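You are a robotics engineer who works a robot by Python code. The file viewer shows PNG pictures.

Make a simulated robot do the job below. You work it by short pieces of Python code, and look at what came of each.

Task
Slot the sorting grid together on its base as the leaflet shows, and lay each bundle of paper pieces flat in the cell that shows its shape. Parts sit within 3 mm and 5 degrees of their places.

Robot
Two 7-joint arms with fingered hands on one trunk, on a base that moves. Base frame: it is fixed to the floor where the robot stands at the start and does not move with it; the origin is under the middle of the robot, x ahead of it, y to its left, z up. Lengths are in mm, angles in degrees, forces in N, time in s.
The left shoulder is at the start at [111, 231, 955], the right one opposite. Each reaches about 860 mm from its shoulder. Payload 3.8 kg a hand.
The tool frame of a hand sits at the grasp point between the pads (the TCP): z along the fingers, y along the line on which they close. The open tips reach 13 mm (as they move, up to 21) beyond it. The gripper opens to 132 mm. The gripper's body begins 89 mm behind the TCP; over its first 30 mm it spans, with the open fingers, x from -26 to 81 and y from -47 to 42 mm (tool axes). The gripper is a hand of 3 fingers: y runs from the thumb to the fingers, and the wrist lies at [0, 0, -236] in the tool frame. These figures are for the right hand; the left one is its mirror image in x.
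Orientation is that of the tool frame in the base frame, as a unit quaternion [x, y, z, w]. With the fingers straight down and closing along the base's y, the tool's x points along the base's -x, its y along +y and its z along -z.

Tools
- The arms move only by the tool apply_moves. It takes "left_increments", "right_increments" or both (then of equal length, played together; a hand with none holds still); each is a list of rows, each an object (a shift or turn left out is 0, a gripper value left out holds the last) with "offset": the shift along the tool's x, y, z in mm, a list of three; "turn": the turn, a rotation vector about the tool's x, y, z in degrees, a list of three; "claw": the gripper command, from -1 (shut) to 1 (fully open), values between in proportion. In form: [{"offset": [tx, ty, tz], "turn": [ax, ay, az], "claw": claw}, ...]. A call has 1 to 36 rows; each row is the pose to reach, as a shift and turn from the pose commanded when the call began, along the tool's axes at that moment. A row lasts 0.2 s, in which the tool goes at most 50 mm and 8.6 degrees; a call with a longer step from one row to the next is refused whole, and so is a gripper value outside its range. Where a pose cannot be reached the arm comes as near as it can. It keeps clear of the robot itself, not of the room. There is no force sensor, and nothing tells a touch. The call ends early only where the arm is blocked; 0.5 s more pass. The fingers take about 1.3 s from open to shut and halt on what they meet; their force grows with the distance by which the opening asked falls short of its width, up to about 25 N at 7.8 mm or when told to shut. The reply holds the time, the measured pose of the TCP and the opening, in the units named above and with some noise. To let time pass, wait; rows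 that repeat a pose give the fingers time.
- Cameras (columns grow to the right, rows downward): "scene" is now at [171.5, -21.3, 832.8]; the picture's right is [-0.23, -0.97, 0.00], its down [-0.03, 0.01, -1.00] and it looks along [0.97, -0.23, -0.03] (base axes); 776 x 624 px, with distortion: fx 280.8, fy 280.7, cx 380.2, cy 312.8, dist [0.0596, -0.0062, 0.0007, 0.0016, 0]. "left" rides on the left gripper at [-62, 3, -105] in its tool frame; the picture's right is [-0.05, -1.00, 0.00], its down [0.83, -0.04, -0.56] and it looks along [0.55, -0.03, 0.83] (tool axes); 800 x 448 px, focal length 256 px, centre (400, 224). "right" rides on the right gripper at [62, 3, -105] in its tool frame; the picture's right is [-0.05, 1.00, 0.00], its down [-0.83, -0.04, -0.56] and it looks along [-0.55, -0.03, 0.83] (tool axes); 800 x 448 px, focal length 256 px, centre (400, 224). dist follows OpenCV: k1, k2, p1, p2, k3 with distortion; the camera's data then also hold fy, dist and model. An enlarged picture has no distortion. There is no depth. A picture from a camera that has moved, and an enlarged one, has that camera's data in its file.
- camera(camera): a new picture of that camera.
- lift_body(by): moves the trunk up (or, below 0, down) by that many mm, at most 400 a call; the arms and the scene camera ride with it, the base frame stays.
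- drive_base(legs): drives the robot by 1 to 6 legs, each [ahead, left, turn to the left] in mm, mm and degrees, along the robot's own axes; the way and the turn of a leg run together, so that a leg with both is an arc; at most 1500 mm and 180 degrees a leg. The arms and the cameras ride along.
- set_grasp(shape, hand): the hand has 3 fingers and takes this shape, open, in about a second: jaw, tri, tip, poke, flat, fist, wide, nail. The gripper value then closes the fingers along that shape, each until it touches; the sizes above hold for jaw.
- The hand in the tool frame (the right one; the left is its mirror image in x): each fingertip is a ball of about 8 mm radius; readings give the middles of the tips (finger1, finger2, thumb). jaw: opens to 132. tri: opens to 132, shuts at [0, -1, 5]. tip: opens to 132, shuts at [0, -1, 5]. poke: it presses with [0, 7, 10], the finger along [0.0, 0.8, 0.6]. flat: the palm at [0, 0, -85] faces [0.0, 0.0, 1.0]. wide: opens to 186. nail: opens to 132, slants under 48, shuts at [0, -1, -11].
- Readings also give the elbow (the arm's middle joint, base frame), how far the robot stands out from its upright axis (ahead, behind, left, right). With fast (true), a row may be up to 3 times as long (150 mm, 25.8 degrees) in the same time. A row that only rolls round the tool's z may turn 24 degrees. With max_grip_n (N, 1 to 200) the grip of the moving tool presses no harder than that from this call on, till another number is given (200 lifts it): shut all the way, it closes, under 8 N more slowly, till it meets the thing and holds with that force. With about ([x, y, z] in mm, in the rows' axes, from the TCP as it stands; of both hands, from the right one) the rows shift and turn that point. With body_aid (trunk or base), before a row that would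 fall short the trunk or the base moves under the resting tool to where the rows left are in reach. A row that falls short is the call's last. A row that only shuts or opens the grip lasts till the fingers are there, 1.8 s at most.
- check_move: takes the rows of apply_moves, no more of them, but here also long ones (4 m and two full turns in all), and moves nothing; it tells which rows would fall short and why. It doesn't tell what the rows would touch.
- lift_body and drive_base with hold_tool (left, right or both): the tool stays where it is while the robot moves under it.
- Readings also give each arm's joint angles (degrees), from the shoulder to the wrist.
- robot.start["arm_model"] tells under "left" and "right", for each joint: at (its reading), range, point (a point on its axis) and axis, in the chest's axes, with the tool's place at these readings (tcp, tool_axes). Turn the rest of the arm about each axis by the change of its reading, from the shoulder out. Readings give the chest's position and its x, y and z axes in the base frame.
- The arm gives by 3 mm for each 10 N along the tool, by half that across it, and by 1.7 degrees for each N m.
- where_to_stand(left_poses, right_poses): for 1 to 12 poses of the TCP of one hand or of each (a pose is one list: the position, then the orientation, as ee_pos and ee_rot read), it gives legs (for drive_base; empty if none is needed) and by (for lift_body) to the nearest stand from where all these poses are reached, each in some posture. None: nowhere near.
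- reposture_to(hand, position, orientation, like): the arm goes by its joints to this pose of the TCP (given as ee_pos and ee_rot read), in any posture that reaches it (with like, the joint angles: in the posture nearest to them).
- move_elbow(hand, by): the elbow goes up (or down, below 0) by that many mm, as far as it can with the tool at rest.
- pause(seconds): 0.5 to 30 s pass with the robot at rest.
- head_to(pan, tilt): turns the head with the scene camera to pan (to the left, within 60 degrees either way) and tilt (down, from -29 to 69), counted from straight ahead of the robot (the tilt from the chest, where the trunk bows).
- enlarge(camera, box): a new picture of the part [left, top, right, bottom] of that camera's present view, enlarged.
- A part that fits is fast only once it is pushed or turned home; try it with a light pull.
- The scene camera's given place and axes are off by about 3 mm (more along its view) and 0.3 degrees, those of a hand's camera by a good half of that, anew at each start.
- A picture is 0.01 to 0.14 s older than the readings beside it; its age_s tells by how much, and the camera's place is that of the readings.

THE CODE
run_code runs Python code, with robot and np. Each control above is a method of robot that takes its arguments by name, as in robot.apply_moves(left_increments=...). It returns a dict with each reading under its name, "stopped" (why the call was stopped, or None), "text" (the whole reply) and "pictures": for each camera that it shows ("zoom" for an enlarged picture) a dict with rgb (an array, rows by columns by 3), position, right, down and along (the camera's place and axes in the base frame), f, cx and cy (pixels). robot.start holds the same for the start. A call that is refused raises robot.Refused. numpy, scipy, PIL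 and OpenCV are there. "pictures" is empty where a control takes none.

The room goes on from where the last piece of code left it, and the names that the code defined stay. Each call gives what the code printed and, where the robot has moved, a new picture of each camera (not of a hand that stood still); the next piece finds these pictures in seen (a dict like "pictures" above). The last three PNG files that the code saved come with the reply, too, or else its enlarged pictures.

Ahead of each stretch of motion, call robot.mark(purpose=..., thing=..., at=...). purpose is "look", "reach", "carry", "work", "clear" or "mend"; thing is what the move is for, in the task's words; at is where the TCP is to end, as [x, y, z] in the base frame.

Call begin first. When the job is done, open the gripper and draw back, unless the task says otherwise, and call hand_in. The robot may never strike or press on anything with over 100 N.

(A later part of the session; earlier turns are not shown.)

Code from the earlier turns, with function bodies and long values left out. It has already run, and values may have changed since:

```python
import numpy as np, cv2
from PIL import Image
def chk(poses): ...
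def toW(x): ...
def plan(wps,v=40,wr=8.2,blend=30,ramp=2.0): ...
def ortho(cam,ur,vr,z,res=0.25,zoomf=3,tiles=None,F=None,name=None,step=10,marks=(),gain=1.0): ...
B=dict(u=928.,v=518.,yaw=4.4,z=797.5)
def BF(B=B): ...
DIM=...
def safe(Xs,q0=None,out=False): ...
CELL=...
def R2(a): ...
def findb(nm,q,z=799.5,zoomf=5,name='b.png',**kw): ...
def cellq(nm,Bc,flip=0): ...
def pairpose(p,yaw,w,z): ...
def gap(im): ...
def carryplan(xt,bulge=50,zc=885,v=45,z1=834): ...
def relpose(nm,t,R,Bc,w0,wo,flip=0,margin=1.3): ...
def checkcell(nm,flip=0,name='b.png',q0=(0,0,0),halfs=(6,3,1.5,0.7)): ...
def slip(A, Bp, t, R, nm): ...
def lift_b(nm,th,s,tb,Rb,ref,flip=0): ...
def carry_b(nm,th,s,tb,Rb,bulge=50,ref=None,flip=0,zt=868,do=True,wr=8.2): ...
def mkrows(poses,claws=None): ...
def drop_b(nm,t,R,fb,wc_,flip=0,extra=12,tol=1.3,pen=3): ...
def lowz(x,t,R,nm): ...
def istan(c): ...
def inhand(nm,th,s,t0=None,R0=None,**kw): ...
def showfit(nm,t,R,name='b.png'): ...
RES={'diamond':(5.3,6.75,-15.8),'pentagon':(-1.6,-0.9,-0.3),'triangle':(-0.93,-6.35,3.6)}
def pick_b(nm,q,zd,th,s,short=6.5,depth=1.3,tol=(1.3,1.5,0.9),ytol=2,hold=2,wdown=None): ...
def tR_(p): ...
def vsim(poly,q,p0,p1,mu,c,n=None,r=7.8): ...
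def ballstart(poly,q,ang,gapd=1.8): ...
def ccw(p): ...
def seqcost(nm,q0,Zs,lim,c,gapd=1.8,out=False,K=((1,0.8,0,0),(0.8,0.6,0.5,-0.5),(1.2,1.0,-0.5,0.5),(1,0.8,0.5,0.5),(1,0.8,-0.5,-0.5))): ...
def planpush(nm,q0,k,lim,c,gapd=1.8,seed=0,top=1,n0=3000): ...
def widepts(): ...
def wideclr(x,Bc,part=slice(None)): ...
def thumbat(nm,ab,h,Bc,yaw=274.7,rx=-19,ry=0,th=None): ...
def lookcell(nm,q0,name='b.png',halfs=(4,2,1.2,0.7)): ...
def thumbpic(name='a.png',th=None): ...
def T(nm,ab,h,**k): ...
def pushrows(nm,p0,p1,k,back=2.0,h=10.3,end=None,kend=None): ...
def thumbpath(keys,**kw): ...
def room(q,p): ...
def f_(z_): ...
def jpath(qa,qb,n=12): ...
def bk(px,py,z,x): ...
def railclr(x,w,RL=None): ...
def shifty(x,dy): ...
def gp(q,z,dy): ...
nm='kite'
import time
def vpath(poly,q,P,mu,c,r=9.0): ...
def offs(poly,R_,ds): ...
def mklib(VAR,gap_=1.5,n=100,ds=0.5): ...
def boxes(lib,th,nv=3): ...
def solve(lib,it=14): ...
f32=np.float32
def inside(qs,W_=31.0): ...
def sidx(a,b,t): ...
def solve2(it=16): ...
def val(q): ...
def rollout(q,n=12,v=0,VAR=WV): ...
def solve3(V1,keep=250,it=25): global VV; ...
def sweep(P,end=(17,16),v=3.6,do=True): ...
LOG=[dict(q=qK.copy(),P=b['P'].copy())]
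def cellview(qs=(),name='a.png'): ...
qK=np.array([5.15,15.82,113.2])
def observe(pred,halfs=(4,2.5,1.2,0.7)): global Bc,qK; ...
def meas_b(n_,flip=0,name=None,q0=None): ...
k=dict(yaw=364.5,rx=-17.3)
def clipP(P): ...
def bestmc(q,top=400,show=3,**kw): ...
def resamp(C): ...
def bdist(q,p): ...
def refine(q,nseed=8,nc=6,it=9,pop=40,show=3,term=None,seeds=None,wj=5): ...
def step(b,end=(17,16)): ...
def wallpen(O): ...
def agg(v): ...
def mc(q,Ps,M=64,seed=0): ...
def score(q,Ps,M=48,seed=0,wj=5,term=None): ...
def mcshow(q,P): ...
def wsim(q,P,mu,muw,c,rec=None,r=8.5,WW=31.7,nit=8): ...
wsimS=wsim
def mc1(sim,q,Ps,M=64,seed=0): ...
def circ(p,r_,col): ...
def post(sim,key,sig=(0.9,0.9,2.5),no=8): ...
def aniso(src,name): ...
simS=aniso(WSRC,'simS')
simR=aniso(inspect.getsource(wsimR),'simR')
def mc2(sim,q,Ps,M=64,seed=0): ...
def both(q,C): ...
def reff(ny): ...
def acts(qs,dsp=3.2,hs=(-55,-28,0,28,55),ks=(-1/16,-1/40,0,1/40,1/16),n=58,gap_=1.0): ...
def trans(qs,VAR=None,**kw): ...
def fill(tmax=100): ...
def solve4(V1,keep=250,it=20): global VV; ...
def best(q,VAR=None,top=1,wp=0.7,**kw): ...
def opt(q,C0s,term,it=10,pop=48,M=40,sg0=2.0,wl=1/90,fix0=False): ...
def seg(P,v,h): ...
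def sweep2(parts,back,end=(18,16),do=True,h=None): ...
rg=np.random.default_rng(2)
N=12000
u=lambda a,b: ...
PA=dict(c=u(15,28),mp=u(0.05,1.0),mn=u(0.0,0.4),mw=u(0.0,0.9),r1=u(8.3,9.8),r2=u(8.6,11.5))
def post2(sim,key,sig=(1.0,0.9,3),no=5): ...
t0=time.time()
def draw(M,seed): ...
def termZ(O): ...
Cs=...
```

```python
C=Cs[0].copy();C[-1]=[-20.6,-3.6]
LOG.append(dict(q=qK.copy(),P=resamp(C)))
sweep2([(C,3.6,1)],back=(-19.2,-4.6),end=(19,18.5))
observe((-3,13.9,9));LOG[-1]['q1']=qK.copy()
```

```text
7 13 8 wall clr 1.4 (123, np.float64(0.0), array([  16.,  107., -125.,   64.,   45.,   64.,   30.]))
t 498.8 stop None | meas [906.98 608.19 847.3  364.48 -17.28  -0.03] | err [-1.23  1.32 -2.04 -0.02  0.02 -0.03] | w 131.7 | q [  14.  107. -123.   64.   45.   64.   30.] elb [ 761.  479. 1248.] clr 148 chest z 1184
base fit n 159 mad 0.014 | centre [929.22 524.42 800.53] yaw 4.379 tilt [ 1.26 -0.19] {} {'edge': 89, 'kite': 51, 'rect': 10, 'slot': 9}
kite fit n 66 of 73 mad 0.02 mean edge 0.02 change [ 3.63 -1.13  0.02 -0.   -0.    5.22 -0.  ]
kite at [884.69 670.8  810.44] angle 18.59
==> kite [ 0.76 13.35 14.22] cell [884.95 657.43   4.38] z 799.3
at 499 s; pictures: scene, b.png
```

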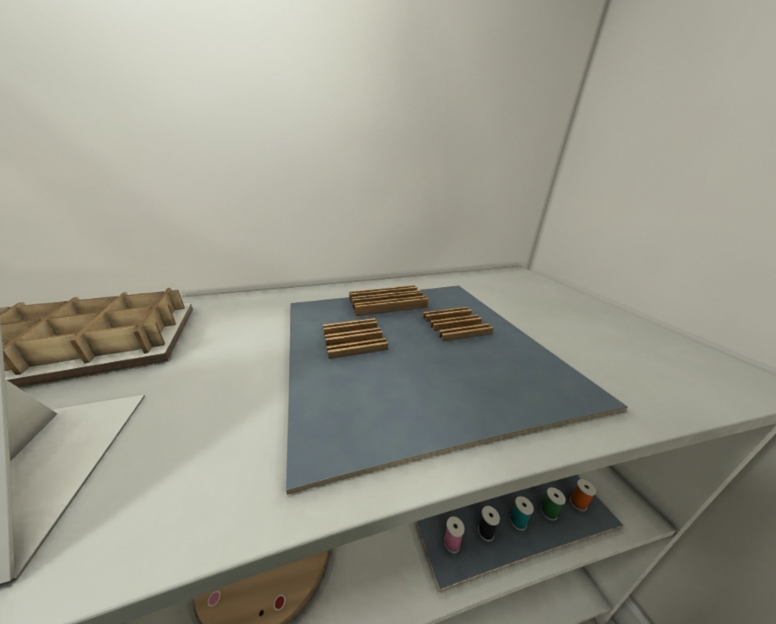

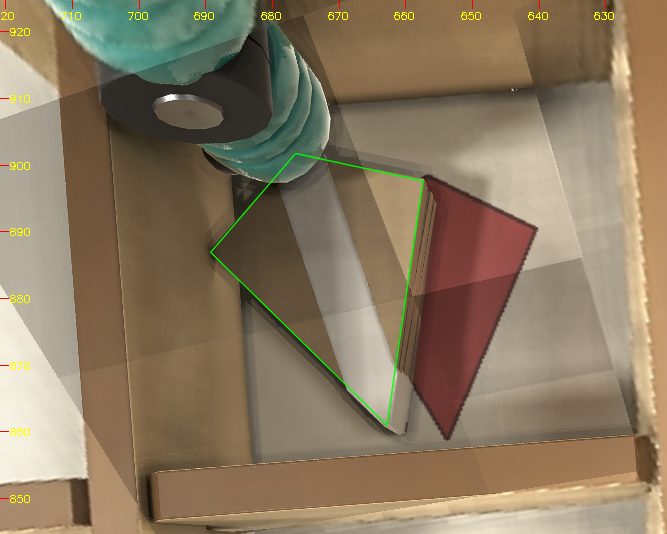

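```python
def termZ(O):
    th=np.radians(O[...,2]);n=th+np.radians(30.8);d=np.cos(n)*(21.3-O[...,0])+np.sin(n)*(20.6-O[...,1])-15.46;bt=O[...,1]-25*np.sin(th)
    return np.minimum(0.6*np.maximum(9.0-d,0)+0.25*np.maximum(bt-6,0)+0.15*np.maximum(O[...,2]-11,0),6)
for C in ([[21,-6.5],[20.3,-3],[14,-4.5]],[[21,-6.5],[20.3,-3],[15.5,-4.5]],[[21,-6.5],[21,0],[16,-1]],[[21,-6.5],[21,4],[17,2]],[[21,-6.5],[21,3],[19,2],[16,-3]]):both(qK,C)
Cs=opt(qK,[[[21,-8],[21,-3],[18,-3.5],[14,-4.5]],[[21,-8],[21,0],[19,0],[16,-1]],[[21,-8],[21,4],[19,3],[16,0]]],termZ,it=10,sg0=1.5)
```

```text
[ 0.8 13.4 14.2] [[21.0, -6.5], [20.3, -3.0], [14.0, -4.5]] gap 10.0 
     soft [-4.8 14.1  4.4] +-[0.7 0.3 1.9] jam 0.07 | rigid [-4.8 14.2  4.3] +-[0.7 0.3 2. ] jam 0.00 | 
[ 0.8 13.4 14.2] [[21.0, -6.5], [20.3, -3.0], [15.5, -4.5]] gap 10.0 
     soft [-3.6 13.9  6.2] +-[0.7 0.3 1.8] jam 0.07 | rigid [-3.6 13.9  6.2] +-[0.7 0.3 1.8] jam 0.00 | 
[ 0.8 13.4 14.2] [[21.0, -6.5], [21.0, 0.0], [16.0, -1.0]] gap 10.0 
     soft [-4.6 14.1  5.9] +-[0.9 0.3 2.3] jam 0.07 | rigid [-4.6 14.1  5.3] +-[0.8 0.4 3. ] jam 0.00 | 
[ 0.8 13.4 14.2] [[21.0, -6.5], [21.0, 4.0], [17.0, 2.0]] gap 10.0 
     soft [-5.  14.   6.1] +-[0.8 0.4 2.8] jam 0.07 | rigid [-5.  14.   5.9] +-[0.8 0.4 3.1] jam 0.00 | 
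[ 0.8 13.4 14.2] [[21.0, -6.5], [21.0, 3.0], [19.0, 2.0], [16.0, -3.0]] gap 10.0 
     soft [-3.8 13.9  7. ] +-[0.6 0.3 2.2] jam 0.07 | rigid [-3.8 13.9  6.9] +-[0.6 0.3 2.5] jam 0.00 | 
J 1.67
[ 0.8 13.4 14.2] [[20.8, -9.7], [21.0, 1.1], [20.9, 1.0], [16.2, -0.9]] gap 12.0 
     soft [-4.5 14.   6.1] +-[0.8 0.4 2.2] jam 0.00 | rigid [-4.5 14.   6. ] +-[0.8 0.4 2.3] jam 0.00 | 
J 1.68
[ 0.8 13.4 14.2] [[21.0, -9.3], [21.0, 1.9], [17.8, 0.5], [16.0, -0.8]] gap 11.8 
     soft [-4.8 14.   6. ] +-[0.8 0.4 2.2] jam 0.01 | rigid [-4.7 14.   5.9] +-[0.8 0.4 2.4] jam 0.00 | 
J 1.68
[ 0.8 13.4 14.2] [[20.9, -9.5], [21.0, -1.8], [18.4, -3.1], [14.4, -5.7]] gap 11.9 
     soft [-4.2 13.9  5.4] +-[0.6 0.6 1.8] jam 0.00 | rigid [-4.1 13.9  5.4] +-[0.6 0.6 1.8] jam 0.00 |
at 499 s; pictures: none, as the robot has not moved
```

```python
C=[[21,-8.2],[21,-1.5],[15.5,-2.8]];m_=both(qK,C)
LOG.append(dict(q=qK.copy(),P=resamp(C)))
sweep2([(C[:2],3.6,0),(C[1:],2.6,1)],back=(17,-2.8),end=(19,18.5))
observe(m_);LOG[-1]['q1']=qK.copy()
```

```text
[ 0.8 13.4 14.2] [[21.0, -8.2], [21.0, -1.5], [15.5, -2.8]] gap 11.1 
     soft [-4.4 14.   6.3] +-[0.7 0.3 1.8] jam 0.02 | rigid [-4.3 14.   6.2] +-[0.7 0.3 2. ] jam 0.00 | 
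7 7 6 wall clr 1.0 (143, np.float64(0.0), array([  14.,  107., -123.,   64.,   45.,   64.,   30.]))
t 503.2 stop None | meas [907.54 608.93 849.8  364.35 -17.3   -0.01] | err [-0.45  1.55 -0.28 -0.15 -0.   -0.01] | w 131.7 | q [  13.  107. -122.   64.   45.   64.   30.] elb [ 763.  482. 1252.] clr 148 chest z 1184
base fit n 165 mad 0.016 | centre [929.1  523.58 800.33] yaw 4.396 tilt [ 1.71 -0.3 ] {} {'edge': 93, 'kite': 54, 'rect': 10, 'slot': 8}
kite fit n 67 of 73 mad 0.04 mean edge 0.04 change [ 0.39 -0.04  0.02 -0.   -0.    0.27  0.  ]
kite at [879.8  670.22 809.74] angle 10.88
==> kite [-3.95 13.99  6.48] cell [884.81 656.58   4.4 ] z 798.6
at 503 s; pictures: scene, b.png
```

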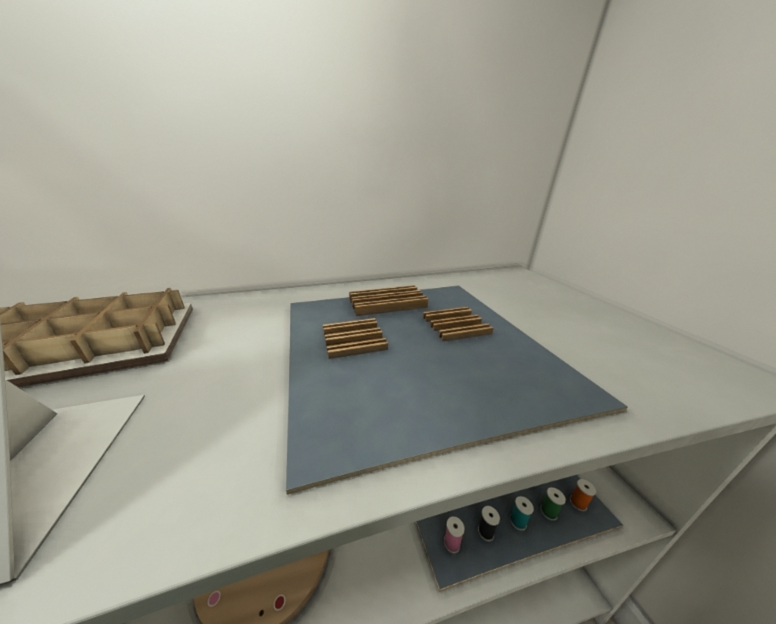

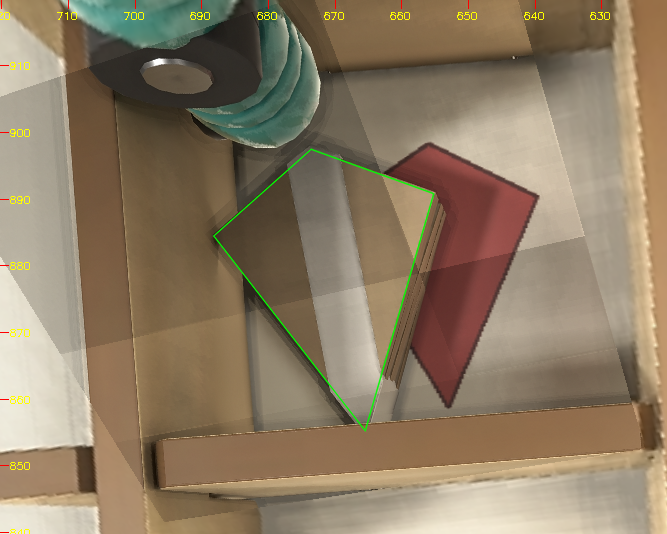

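```python
print(val(qK[None]))
def term2(O):
    # room for the thumb at the front left corner, and what is left after the tail is pushed square
    th=np.radians(O[...,2]);n=th+np.radians(117);d=np.cos(n)*(-21.3-O[...,0])+np.sin(n)*(20.6-O[...,1])-11.35
    return 0.5*val(O)+0.5*(2.2+0.5*np.maximum(9.5-d,0)+0.04*np.abs(O[...,2]))
Cs=opt(qK,[[[21,20.6],[17.3,19.5],[17.5,12],[17,2],[15.5,-3]],[[21,20.6],[16.5,18.5],[16,12],[16,7],[16,2]],[[21,20.6],[18.5,18],[18.5,12],[18,6],[17,0]]],term2,it=11,sg0=1.5)
for c_ in Cs[:1]:
    O=mc2(simR,qK,[resamp(c_)],M=400,seed=1)[0];print(np.percentile(O,[5,25,50,75,95],axis=0).round(1))
```

```text
[7.56]
J 8.12
[-4.  14.   6.5] [[21.0, 20.6], [17.5, 19.9], [17.8, 12.6], [17.7, 3.2], [16.4, -2.5]] gap 8.4 
     soft [ -8.6   1.  -22.6] +-[0.4 1.2 2.2] jam 0.09 | rigid [ -8.7   1.2 -22.8] +-[0.4 1.  2.4] jam 0.01 | 
J 8.14
[-4.  14.   6.5] [[21.0, 20.6], [17.7, 18.0], [17.9, 11.2], [17.7, 4.2], [16.4, -1.7]] gap 8.4 
     soft [ -8.6   1.3 -22.3] +-[0.4 1.1 2.3] jam 0.09 | rigid [ -8.6   1.3 -22.5] +-[0.4 1.  2.5] jam 0.01 | 
J 8.17
[-4.  14.   6.5] [[21.0, 20.6], [17.3, 20.0], [17.7, 12.7], [17.9, 6.9], [16.9, 0.9]] gap 8.4 
     soft [ -8.1   2.3 -19.3] +-[0.4 1.1 2.1] jam 0.10 | rigid [ -8.2   2.4 -19.7] +-[0.4 1.  2.5] jam 0.02 | 
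[[ -9.5  -0.7 -27.4   0.1]
 [ -9.    0.4 -24.8   0.1]
 [ -8.7   1.  -23.4   0.2]
 [ -8.5   1.7 -21.7   0.7]
 [ -8.1   2.6 -19.2   1.7]]
at 503 s; pictures: none, as the robot has not moved
```

```python
C=[[21,20.6],[17.7,19.6],[17.9,12.6],[17.8,3.2],[16.7,-1.3]];m_=both(qK,C)
LOG.append(dict(q=qK.copy(),P=resamp(C)))
sweep2([(C[:2],2.0,0),(C[1:],3.4,1)],back=(17.8,0),end=(17,15),h=11.2)
observe(m_);LOG[-1]['q1']=qK.copy()
```

```text
[-4.  14.   6.5] [[21.0, 20.6], [17.7, 19.6], [17.9, 12.6], [17.8, 3.2], [16.7, -1.3]] gap 8.4 
     soft [ -8.4   1.7 -21.2] +-[0.4 1.1 2.2] jam 0.09 | rigid [ -8.4   1.7 -21.4] +-[0.4 1.  2.4] jam 0.01 | 
4 11 5 wall clr -0.2 (140, np.float64(0.0), array([  14.,  108., -122.,   66.,   44.,   63.,   30.]))
t 507.5 stop None | meas [905.32 602.02 848.3  364.49 -17.28   0.08] | err [-0.8  -0.87 -1.06 -0.01  0.02  0.08] | w 131.7 | q [  13.  108. -120.   66.   44.   62.   30.] elb [ 757.  480. 1255.] clr 148 chest z 1184
base fit n 160 mad 0.012 | centre [928.98 525.7  799.67] yaw 4.363 tilt [ 0.11 -0.17] {} {'edge': 118, 'kite': 23, 'rect': 11, 'slot': 8}
kite fit n 73 of 73 mad 0.06 mean edge 0.12 change [ 0.08 -1.49  0.06  0.03 -0.01 -6.4   0.01]
kite at [875.85 658.37 810.35] angle -23.41
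==> kite [ -8.88   0.33 -27.77] cell [884.73 658.72   4.36] z 799.2
at 508 s; pictures: scene, left, b.png
```

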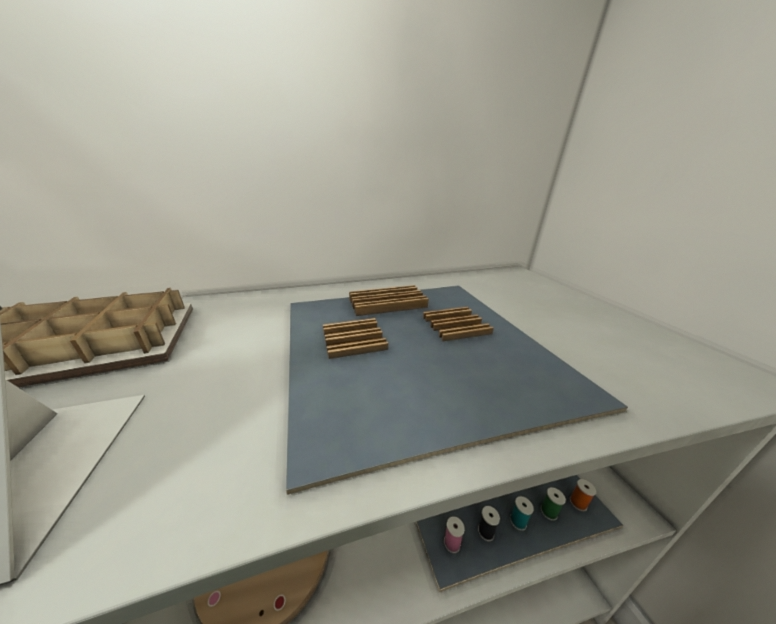

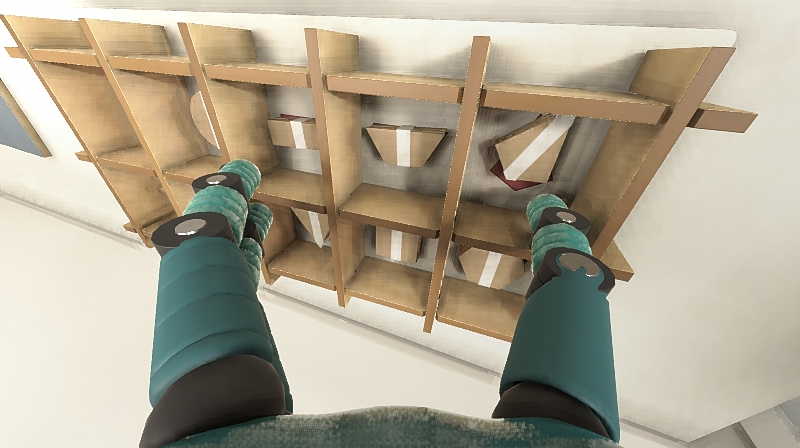

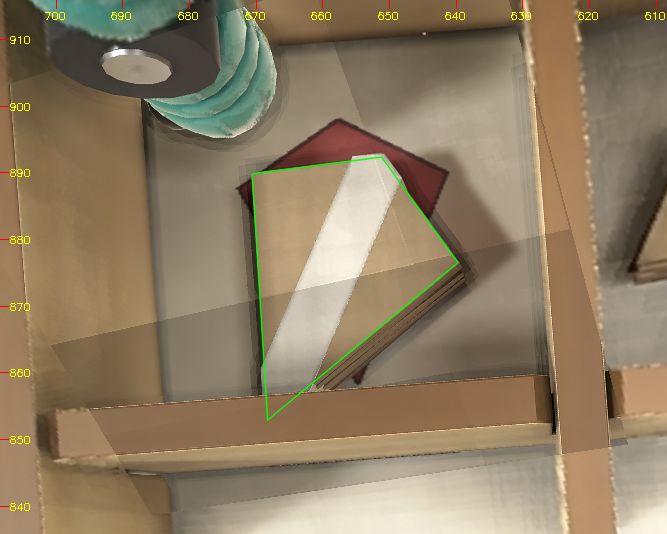

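```python
print(val(qK[None]))
for v in (0,1): ro=rollout(qK,v=v,n=6);print()
bs=best(qK,top=800);seeds=[]
for b in bs:
    P=b['P']
    if all(np.linalg.norm(P[0]-s[0])+np.linalg.norm(P[-1]-s[-1])>7 for s in seeds):seeds.append(P)
    if len(seeds)==4:break
Cs=opt(qK,[P[np.linspace(0,len(P)-1,4).round().astype(int)] for P in seeds],val,it=10,sg0=1.5)
```

```text
[4.82]
[ -8.9   0.3 -27.8] cost 4.73 ball [-21. -21.] [-11.4 -21. ] [ -2.5 -19.8] len 19 sd [0.2 0.4 1. ]
[ -1.2   6.2 -10.3] cost 3.28 ball [21.  20.6] [18.4 19.1] [16.7 17.5] len 5 sd [0.3 0.2 0.7]
[-4.2  3.9 -9.8] cost 1.95 ball [-21.   20.3] [-19.4  16.5] [-17.6  13.4] len 8 sd [0.5 0.4 0.3]
[-0.5 -1.  -4.1] cost 1.67 ball [-10.6 -21. ] [ -7.6 -21. ] [ -5.2 -21. ] len 5 sd [0.2 0.4 0.2]
[ 0.5  0.4 -2.9]

[ -8.9   0.3 -27.8] cost 4.73 ball [-21. -21.] [-11.4 -21. ] [ -2.5 -19.8] len 19 sd [0.2 0.4 1. ]
[ -0.8   5.7 -10.6] cost 2.96 ball [21.  20.6] [18.  20.3] [15.8 19.5] len 5 sd [0.3 0.1 0.5]
[-3.8  4.2 -8.7] cost 1.62 ball [-21.   20.3] [-19.5  16.4] [-18.   13.1] len 8 sd [0.3 0.4 0.2]
[-0.  -1.3 -2.4]

J 3.79
[ -8.9   0.3 -27.8] [[-21.0, -21.0], [-14.9, -20.9], [-9.5, -20.9], [-4.3, -20.9]] gap 10.9 
     soft [ -1.4   5.2 -12.5] +-[0.8 0.7 1.6] jam 0.01 | rigid [ -1.4   5.2 -12.5] +-[0.8 0.7 1.6] jam 0.00 | 
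J 3.92
[ -8.9   0.3 -27.8] [[-21.0, -21.0], [-16.6, -20.8], [-12.4, -20.8], [-7.6, -19.5]] gap 10.9 
     soft [ -1.9   4.7 -14.4] +-[0.7 0.7 1.5] jam 0.01 | rigid [ -1.9   4.7 -14.4] +-[0.7 0.7 1.5] jam 0.00 | 
J 4.70
[ -8.9   0.3 -27.8] [[20.4, 9.0], [14.1, 12.7], [12.5, 16.9], [12.0, 18.8]] gap 14.3 
     soft [ -8.4   0.3 -17.8] +-[0.9 0.5 9.2] jam 0.04 | rigid [ -9.3   0.3 -27.8] +-[0.7 1.  2.5] jam 0.03 | 
J 4.70
[ -8.9   0.3 -27.8] [[18.3, 11.8], [13.7, 12.8], [11.9, 17.0], [11.5, 18.5]] gap 12.3 
     soft [ -7.9   0.1 -12.3] +-[1.  0.6 9.8] jam 0.08 | rigid [ -9.7  -0.2 -28.6] +-[0.8 1.1 2.9] jam 0.01 |
at 508 s; pictures: none, as the robot has not moved
```

```python
C=[[-21,-21],[-12,-21],[-7,-20.6]];m_=both(qK,C)
LOG.append(dict(q=qK.copy(),P=resamp(C)))
sweep2([(C,3.0,1)],back=(-8.6,-20.8),end=(15,15),h=10.8)
observe(m_);LOG[-1]['q1']=qK.copy()
```

```text
[ -8.9   0.3 -27.8] [[-21.0, -21.0], [-12.0, -21.0], [-7.0, -20.6]] gap 10.9 
     soft [ -2.3   4.5 -14.6] +-[0.7 0.6 1.4] jam 0.01 | rigid [ -2.3   4.5 -14.6] +-[0.7 0.6 1.4] jam 0.00 | 
9 7 8 wall clr 1.0 (124, np.float64(0.0), array([  13.,  108., -121.,   66.,   45.,   63.,   30.]))
t 512.8 stop None | meas [905.88 604.18 850.1  364.49 -17.28   0.08] | err [ 1.83 -0.68  0.15 -0.01  0.02  0.08] | w 131.7 | q [  12.  108. -119.   66.   44.   63.   30.] elb [ 757.  480. 1255.] clr 148 chest z 1184
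base fit n 153 mad 0.012 | centre [928.31 525.45 798.82] yaw 4.329 tilt [ 0.53 -0.11] {} {'edge': 111, 'kite': 23, 'rect': 11, 'slot': 8}
kite fit n 71 of 73 mad 0.03 mean edge 0.04 change [-0.32  0.62  0.03  0.01 -0.01 -1.19  0.01]
kite at [881.34 663.48 809.37] angle -11.50
==> kite [ -2.42   5.18 -15.83] cell [884.15 658.5    4.33] z 798.2
at 513 s; pictures: scene, b.png
```

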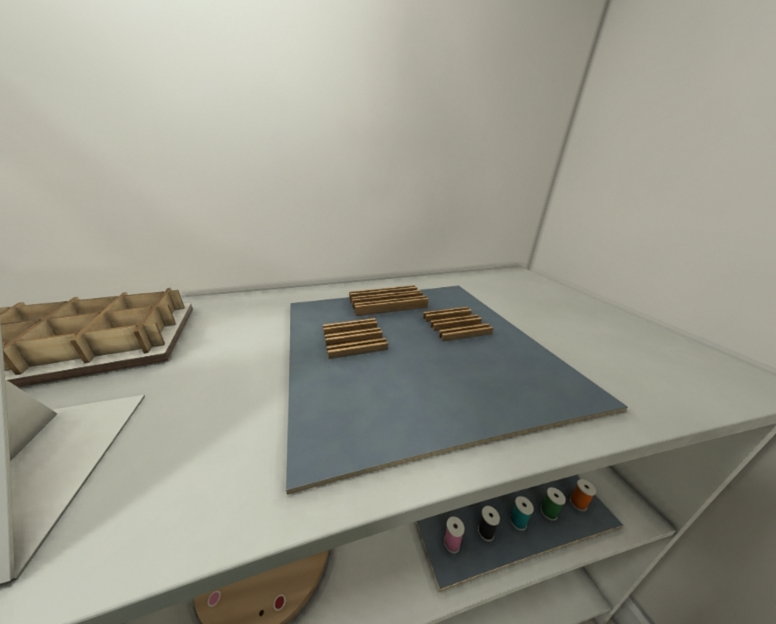

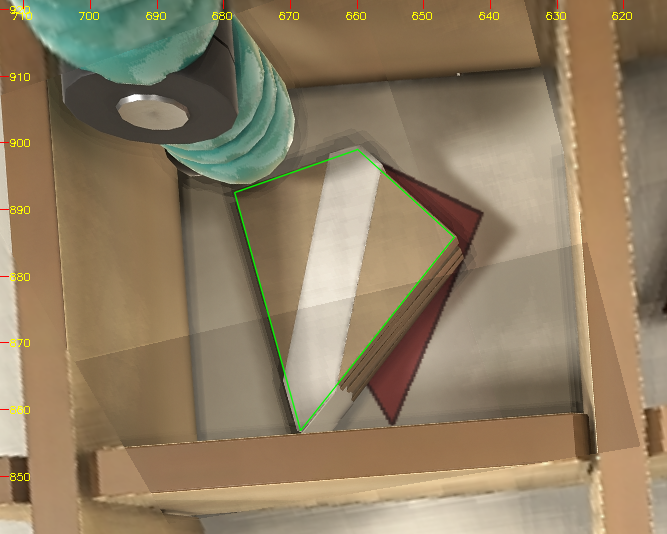

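```python
def simtop(q,C,r_=7.4,M=600):
    rg=np.random.default_rng(1);P=resamp(C);Pall=(P[:,:,None]+rg.normal(0,0.8,(1,2,M))).astype(f32)
    O=wsimS(np.tile(np.r_[q[:2],np.radians(q[2])],(M,1)),Pall,rg.uniform(0.1,0.9,M),rg.uniform(0.3,0.8,M),rg.uniform(19,25,M),rec=[len(P)-1],r=rg.normal(r_,0.5,M))[:,0]
    ok=(np.hypot(O[:,0],O[:,1])<2.3)&(np.abs(O[:,2])<3.8);print(np.round(C,1).tolist(),np.median(O[:,:3],0).round(1),O[:,:3].std(0).round(1),'P(good) %.2f'%ok.mean());return np.median(O[:,:3],0)
for e in ((-21,12),(-21,11),(-21,10),(-20,11.5),(-19,12),(-19,11),(-17.5,12),(-17.5,11)):simtop(qK,[[-21,20.6],e])
for e in ((-19,11.5),(-17.5,12)):simtop(qK,[[-21,20.6],[-21,13],e])
```

```text
[[-21.0, 20.6], [-21.0, 12.0]] [-1.1 -0.3 -5.5] [0.2 0.7 1.5] P(good) 0.12
[[-21.0, 20.6], [-21.0, 11.0]] [-1.  -1.  -4.3] [0.2 0.7 1.6] P(good) 0.35
[[-21.0, 20.6], [-21.0, 10.0]] [-0.9 -1.6 -3.1] [0.2 0.8 1.7] P(good) 0.50
[[-21.0, 20.6], [-20.0, 11.5]] [-0.2 -0.8 -5.4] [0.3 0.7 1.5] P(good) 0.15
[[-21.0, 20.6], [-19.0, 12.0]] [ 0.7 -0.7 -6.4] [0.4 0.7 1.5] P(good) 0.04
[[-21.0, 20.6], [-19.0, 11.0]] [ 0.8 -1.3 -5.1] [0.3 0.7 1.6] P(good) 0.13
[[-21.0, 20.6], [-17.5, 12.0]] [ 1.9 -0.9 -6.9] [0.7 0.7 1.5] P(good) 0.01
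[[-21.0, 20.6], [-17.5, 11.0]] [ 2.1 -1.6 -5.7] [0.6 0.7 1.6] P(good) 0.02
[[-21.0, 20.6], [-21.0, 13.0], [-19.0, 11.5]] [ 0.2 -1.  -5. ] [0.5 0.7 1.6] P(good) 0.19
[[-21.0, 20.6], [-21.0, 13.0], [-17.5, 12.0]] [ 0.3 -1.1 -5.1] [0.6 0.7 1.6] P(good) 0.15
at 513 s; pictures: none, as the robot has not moved
```

```python
C=[[-21,20.6],[-21,9.8]];m_=simtop(qK,C)
sweep2([(C,2.6,1)],back=(-21,11.5),end=(12,17),h=15.8)
observe(m_)
```

```text
[[-21.0, 20.6], [-21.0, 9.8]] [-0.9 -1.7 -2.8] [0.3 0.8 1.7] P(good) 0.51
7 6 6 wall clr -0.2 (121, np.float64(0.0), array([  11.,  108., -120.,   67.,   45.,   63.,   29.]))
t 516.9 stop None | meas [900.8  606.48 850.5  364.47 -17.17  -0.04] | err [ 0.47  0.08  1.51 -0.03  0.13 -0.04] | w 131.7 | q [  10.  108. -118.   67.   45.   63.   30.] elb [ 759.  478. 1255.] clr 145 chest z 1184
base fit n 119 mad 0.011 | centre [921.23 571.53 754.04] yaw 1.007 tilt [-13.49 -17.51] {} {'edge': 116, 'slot': 3}
kite fit n 11 of 73 mad 0.01 mean edge 0.00 change [  0.2    2.33   0.     0.    -0.   -21.09   0.  ]
kite at [875.5  700.65 732.15] angle -22.90
==> kite [ -0.58   0.58 -23.91] cell [876.08 700.08   1.01] z 721.1
at 517 s; pictures: scene, b.png
```

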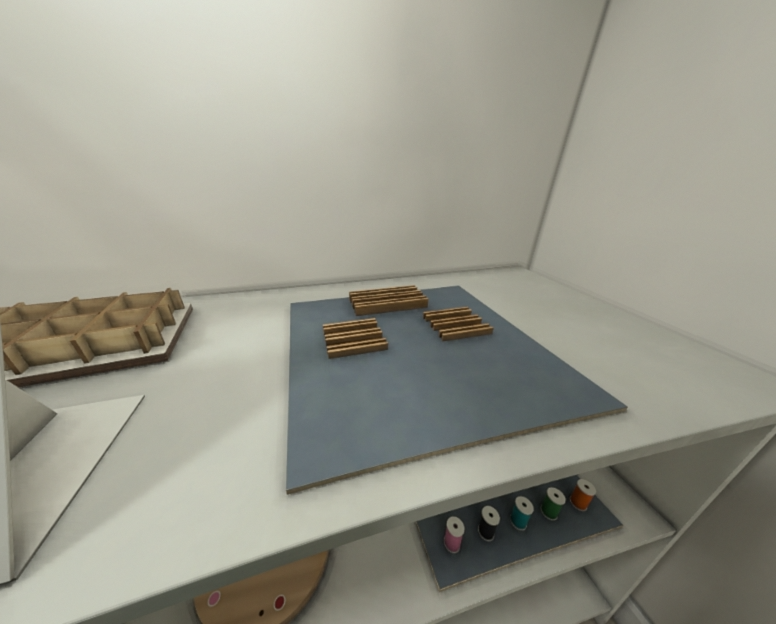

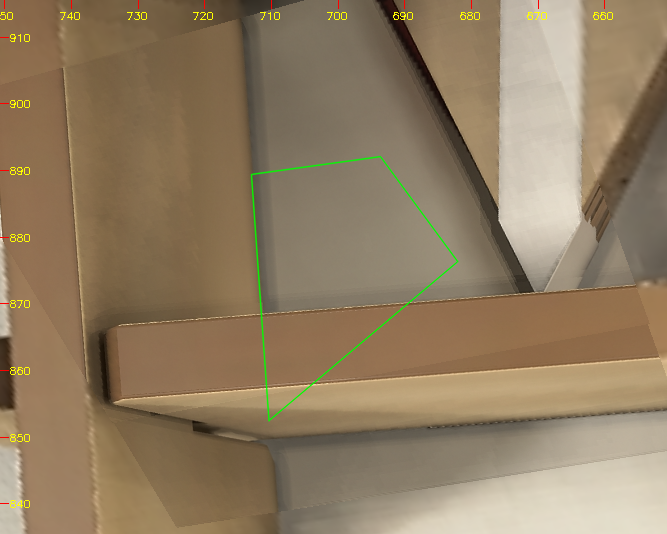

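```python
Bc=dict(u=928.31,v=525.45,z=798.2,yaw=4.35)
def relmeas(pred):
    global Bc,qK
    c=cellq('trapezoid',Bc);Ry=R2(np.radians(Bc['yaw']));oT=np.array([-0.77,0.47,2.38])
    qT,zT=findb('trapezoid',np.r_[c[:2]+Ry@oT[:2],c[2]+oT[2]],z=Bc['z']+11.25,wz=0.3,wt=1,halfs=(4,2,1.2,0.7),zoomf=6,name='t.png')
    o=qT[:2]-Ry@(oT[:2]+np.array(CELL['trapezoid']));Bc=dict(u=o[0],v=o[1],z=zT-11.25,yaw=Bc['yaw']);print('base by trapezoid',Bc,'its turn %.2f'%(qT[2]-Bc['yaw']))
    c=cellq('kite',Bc);q,z=findb('kite',np.r_[c[:2]+Ry@np.array(pred[:2]),c[2]+pred[2]],z=Bc['z']+11.15,wz=1,wt=1,halfs=(4,2.5,1.2,0.7),zoomf=6)
    qK=np.r_[(q[:2]-c[:2])@Ry,q[2]-c[2]];print('==> kite',qK.round(2),'top %.1f'%(z-Bc['z']))
relmeas(m_)
z_=robot.enlarge(camera='left',box=[455,95,605,215])['pictures']['zoom'];Image.fromarray(z_['rgb']).save('a.png')
```

```text
trapezoid fit n 63 of 64 mad 0.03 mean edge 0.01 change [ 0.3  -1.13  0.49 -0.02  0.02  0.01 -0.4 ]
trapezoid at [888.88 590.   809.94] angle 6.74
base by trapezoid {'u': np.float64(928.7395226521312), 'v': np.float64(524.3610541817895), 'z': np.float64(798.6874874186014), 'yaw': 4.35} its turn 2.39
kite fit n 66 of 73 mad 0.03 mean edge 0.03 change [-0.11  0.26  0.09  0.01 -0.02 -1.96 -0.02]
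kite at [883.65 655.85 809.93] angle -0.42
==> kite [-0.98 -1.47 -4.77] top 11.2
at 517 s; pictures: t.png, b.png, a.png
```

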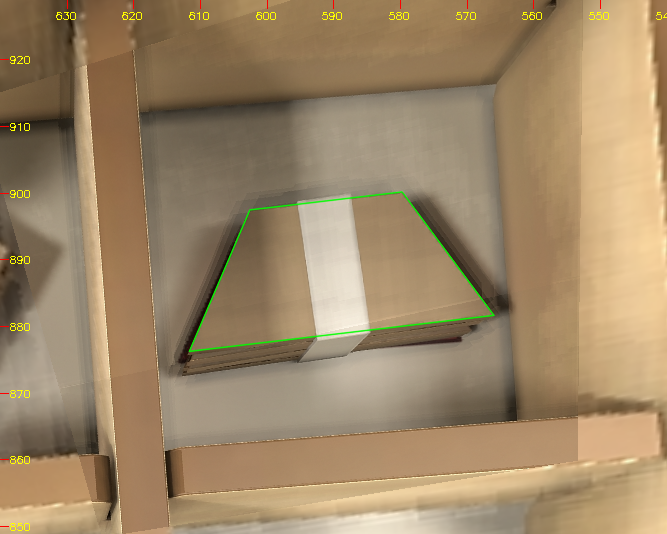

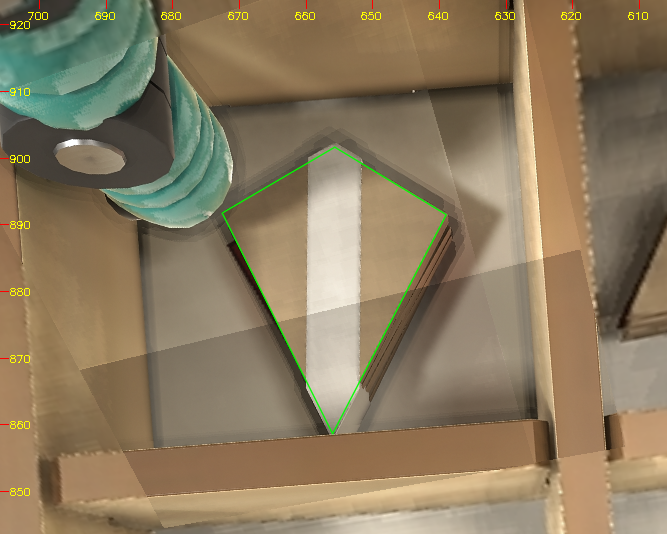

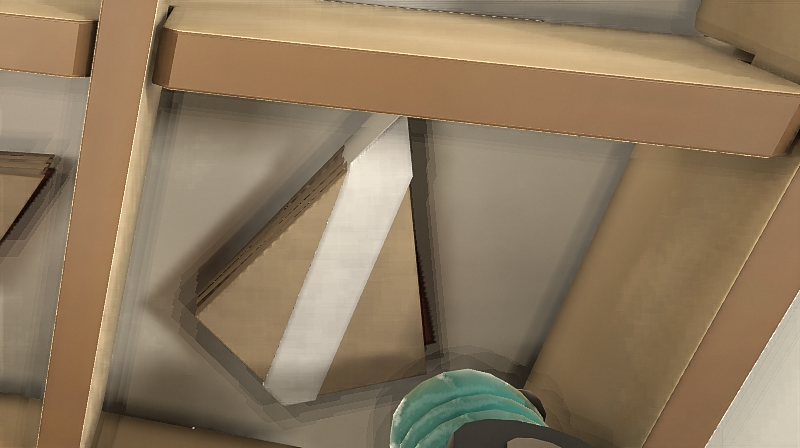

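```python
C=[[-13.4,-21],[-12.4,-16.9]];m_=both(qK,C)
sweep2([(C,2.0,1)],back=(-12.9,-18.4),end=(4,16),h=10.8)
relmeas(m_)
```

```text
[-1.  -1.5 -4.8] [[-13.4, -21.0], [-12.4, -16.9]] gap 11.8 
     soft [ 0.1  1.1 -5.6] +-[0.4 0.8 0.4] jam 0.00 | rigid [ 0.1  1.1 -5.6] +-[0.4 0.8 0.4] jam 0.00 | 
8 4 7 wall clr 2.0 (129, np.float64(0.0), array([  11.,  109., -119.,   70.,   45.,   62.,   28.]))
t 521.1 stop None | meas [892.57 604.34 848.6  364.48 -17.28  -0.03] | err [-0.24  0.64 -0.84 -0.02  0.02 -0.03] | w 131.7 | q [  10.  109. -118.   70.   45.   62.   28.] elb [ 755.  483. 1262.] clr 141 chest z 1184
trapezoid fit n 58 of 64 mad 0.04 mean edge -0.00 change [ 0.39 -0.59  0.21 -0.    0.04 -0.12 -0.22]
trapezoid at [889.33 589.46 810.14] angle 6.61
base by trapezoid {'u': np.float64(929.191288693581), 'v': np.float64(523.8206196395711), 'z': np.float64(798.8925436399339), 'yaw': 4.35} its turn 2.26
kite fit n 56 of 73 mad 0.04 mean edge 0.02 change [ 0.45  0.83  0.04  0.   -0.01 -1.43 -0.  ]
kite at [885.48 658.8  810.09] angle -2.64
==> kite [ 0.65  1.91 -6.99] top 11.2
at 521 s; pictures: scene, left, t.png, b.png
```

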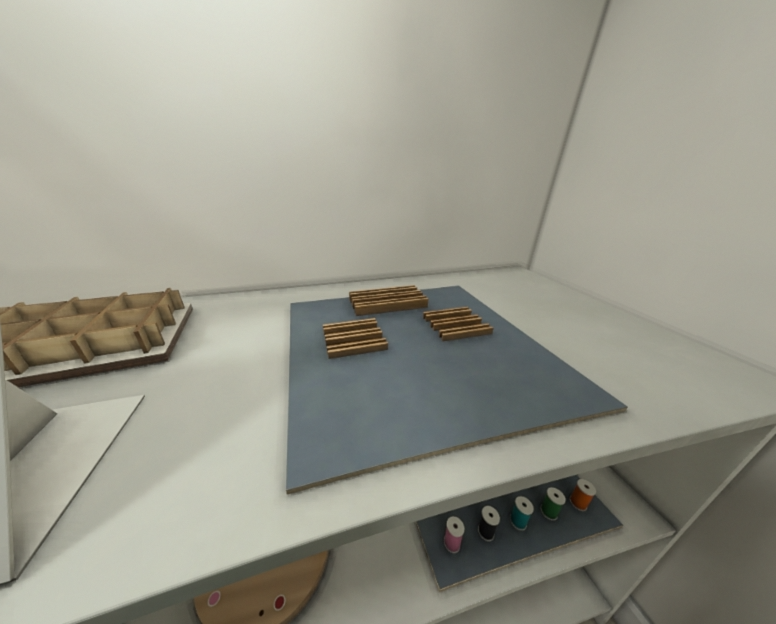

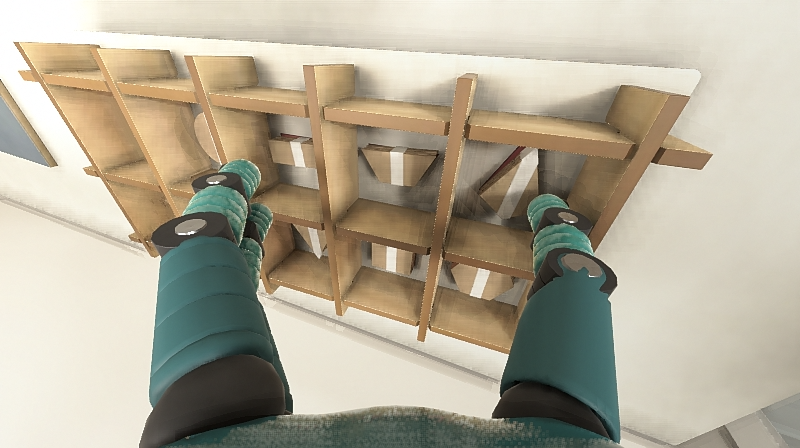

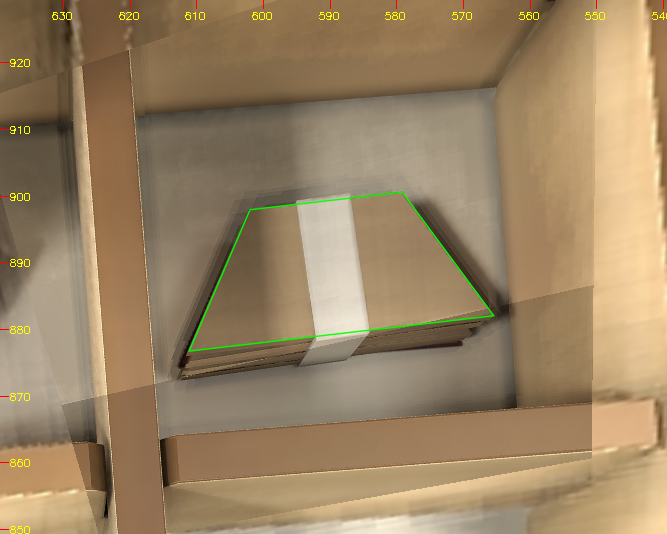

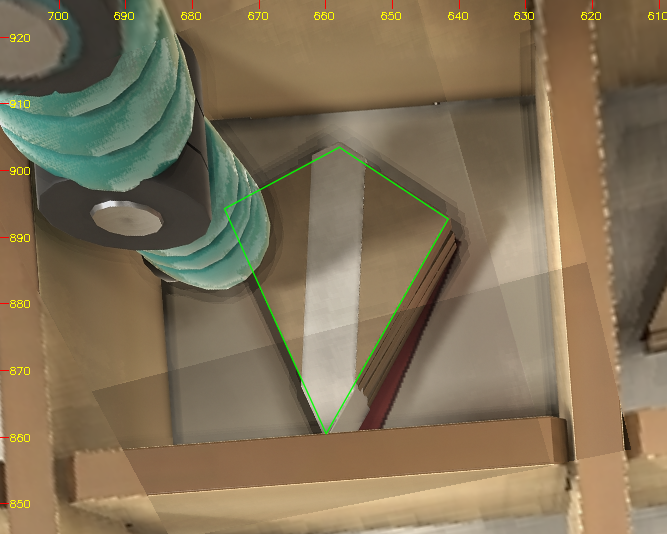

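```python
def simfin(q,C,M=800):
    rg=np.random.default_rng(1);P=resamp(C);Pall=(P[:,:,None]+rg.normal(0,0.8,(1,2,M))).astype(f32)
    O=wsimS(np.tile(np.r_[q[:2],np.radians(q[2])],(M,1)),Pall,rg.uniform(0.2,0.9,M),0.5,rg.uniform(22,24.5,M),rec=[len(P)-1],r=rg.normal(8.7,0.3,M))[:,0]
    ok=(np.hypot(O[:,0],O[:,1])<2.2)&(np.abs(O[:,2])<3.6);print(np.round(C,1).tolist(),np.median(O[:,:3],0).round(1),O[:,:3].std(0).round(1),'P(good) %.2f'%ok.mean());return ok.mean(),np.median(O[:,:3],0)
rs=[(simfin(qK,[[-20.5,18],[-21,e]]),e) for e in (11.5,11,10.5,10,9.5)]
(p_,m_),e=max(rs,key=lambda t:t[0][0]);C=[[-20.5,18],[-21,e]]
sweep2([(C,2.2,1)],back=(-21,e+1.7),end=(12,17),h=11.0)
relmeas(m_)
```

```text
[[-20.5, 18.0], [-21.0, 11.5]] [ 0.8 -0.5 -2.4] [0.1 0.6 1.1] P(good) 0.86
[[-20.5, 18.0], [-21.0, 11.0]] [ 0.8 -0.8 -1.7] [0.1 0.6 1.1] P(good) 0.92
[[-20.5, 18.0], [-21.0, 10.5]] [ 0.8 -1.1 -1.2] [0.1 0.6 1.1] P(good) 0.89
[[-20.5, 18.0], [-21.0, 10.0]] [ 0.9 -1.4 -0.6] [0.1 0.7 1.1] P(good) 0.79
[[-20.5, 18.0], [-21.0, 9.5]] [ 0.9 -1.7 -0. ] [0.1 0.7 1.1] P(good) 0.63
6 5 7 wall clr 1.0 (121, np.float64(0.0), array([  10.,  108., -118.,   67.,   45.,   63.,   30.]))
t 525.1 stop None | meas [901.52 603.06 849.9  364.47 -17.17  -0.04] | err [ 0.37 -1.7   0.25 -0.03  0.13 -0.04] | w 131.7 | q [   9.  109. -116.   67.   44.   62.   30.] elb [ 757.  482. 1257.] clr 147 chest z 1184
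trapezoid fit n 64 of 64 mad 0.02 mean edge 0.01 change [-1.07  1.6   0.22 -0.03  0.04  0.03  0.03]
trapezoid at [888.08 590.92 810.36] angle 6.76
base by trapezoid {'u': np.float64(927.9428973103581), 'v': np.float64(525.2830673567335), 'z': np.float64(799.1103590263868), 'yaw': 4.35} its turn 2.41
kite fit n 69 of 73 mad 0.02 mean edge 0.02 change [ 0.54 -0.19  0.07 -0.01 -0.01  0.54 -0.03]
kite at [885.12 657.41 810.33] angle 3.15
==> kite [ 1.32 -1.01 -1.2 ] top 11.2
at 525 s; pictures: scene, left, t.png, b.png
```

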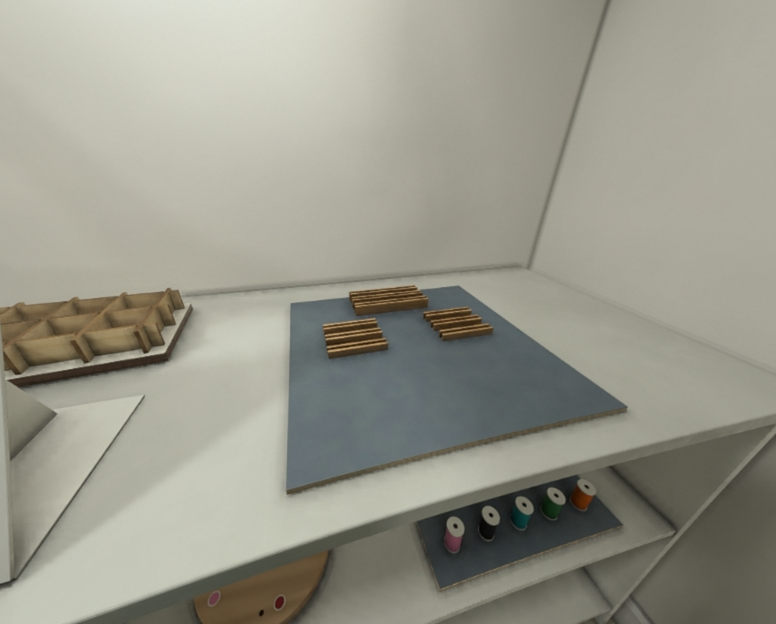

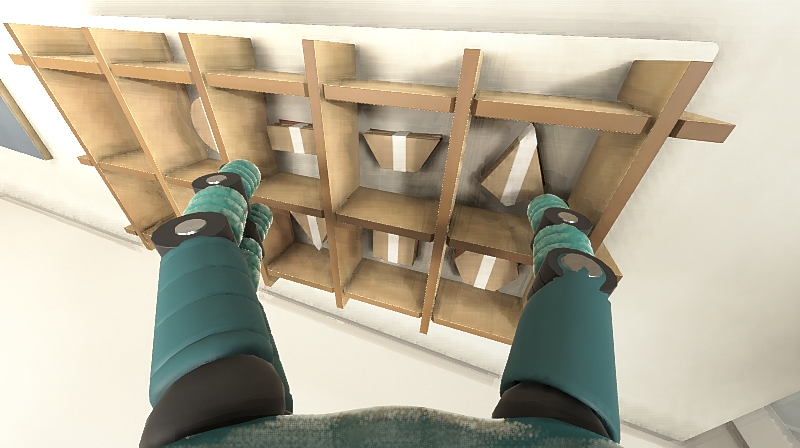

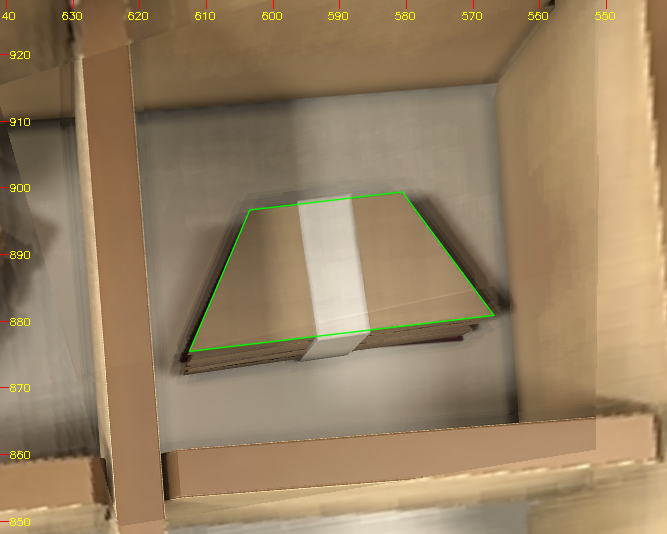

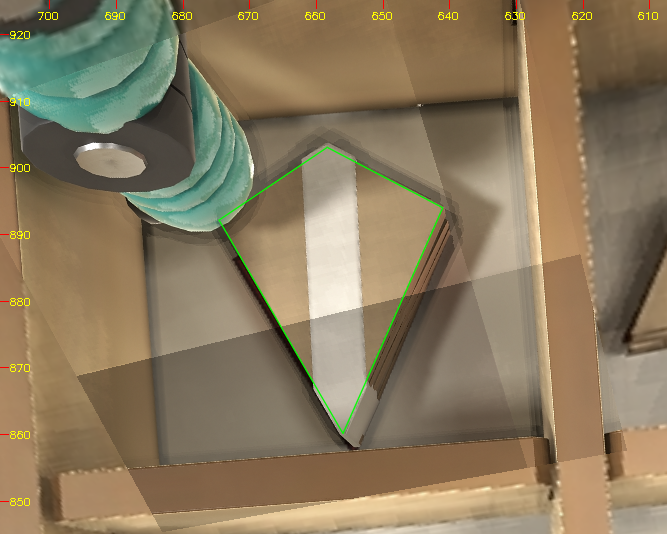

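```python
RES['kite']=qK.copy(); B.update(Bc); print(DIM)
def stripmarks():
    M=[]
    for a in (-68,0,68):M.append([(a-3,-189),(a+3,-189),(a+3,189),(a-3,189)])
    for b in (-170,-102,-34,34,102,170):M.append([(-89,b-3),(89,b-3),(89,b+3),(-89,b+3)])
    return [np.array(m,float) for m in M]
o=ortho('left',(-100,60),(10,205),Bc['z']+40,res=0.16,zoomf=4,F=BF(),name='a.png',marks=stripmarks())
```

```text
{'wa': 94.77536071700926, 'wb': 194.6665826168162, 'sa': 3.367699672451862, 'sb': 15.241874050700934, 'ra': 8.288774880147077, 'rb': 22.095585799617798, 'tR': 25.632022644717928, 'da': 14.389765901560985, 'db': 24.571014187401083, 'sq': 16.49495785613099, 'za0': -44.321022051070564, 'za1': -23.747860665438946, 'zb0': 23.42327086778708, 'zb1': 11.690345103711808}
at 525 s; pictures: a.png
```

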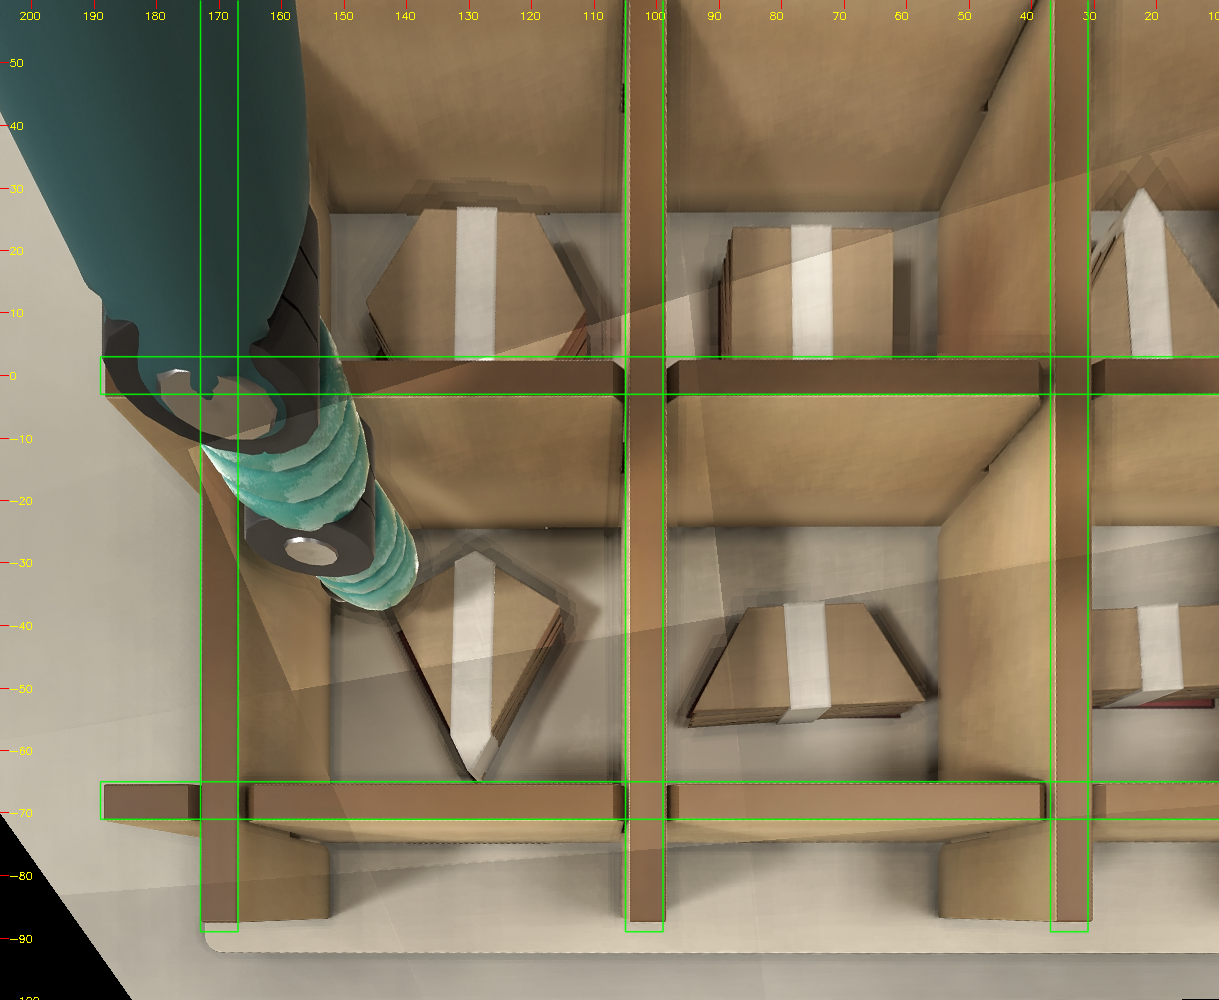

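```python
x1=T(nm,(10,13),70,**k)
for xe in ([925,526,1000,364.5,0,0],[935,526,985,364.5,0,0]):
    wps=[x1,np.array(xe,float)];kw=dict(v=[16,32],blend=[8,0]);Xs=plan(wps,**kw)
    print(len(Xs),safe(Xs),[wideclr(x,Bc) for x in Xs[:7]]);print(chk([toW(x) for x in Xs])[:160])
```

```text
9 (147, np.float64(0.0), array([ -2., 139., -83.,  88.,   5.,  51.,  67.]), array([ 702.,  414., 1402.])) [6.3, 8.3, 14.2, 32.3, 59.1, 88.0, 118.3]
every row is in reach
left fingertips at the last pose, as now bent (base frame): [[992.0, 252.0, 995.0], [1016.0, 249.0, 995.0], [1023.0, 398.0, 996.0]]
9 (147, np.float64(0.0), array([ -1., 136., -82.,  85.,   3.,  50.,  69.]), array([ 711.,  422., 1390.])) [6.2, 8.2, 13.2, 28.8, 52.3, 78.6, 106.0]
every row is in reach
left fingertips at the last pose, as now bent (base frame): [[1002.0, 250.0, 980.0], [1026.0, 247.0, 980.0], [1033.0, 396.0, 981.0]]
at 525 s; pictures: scene
```

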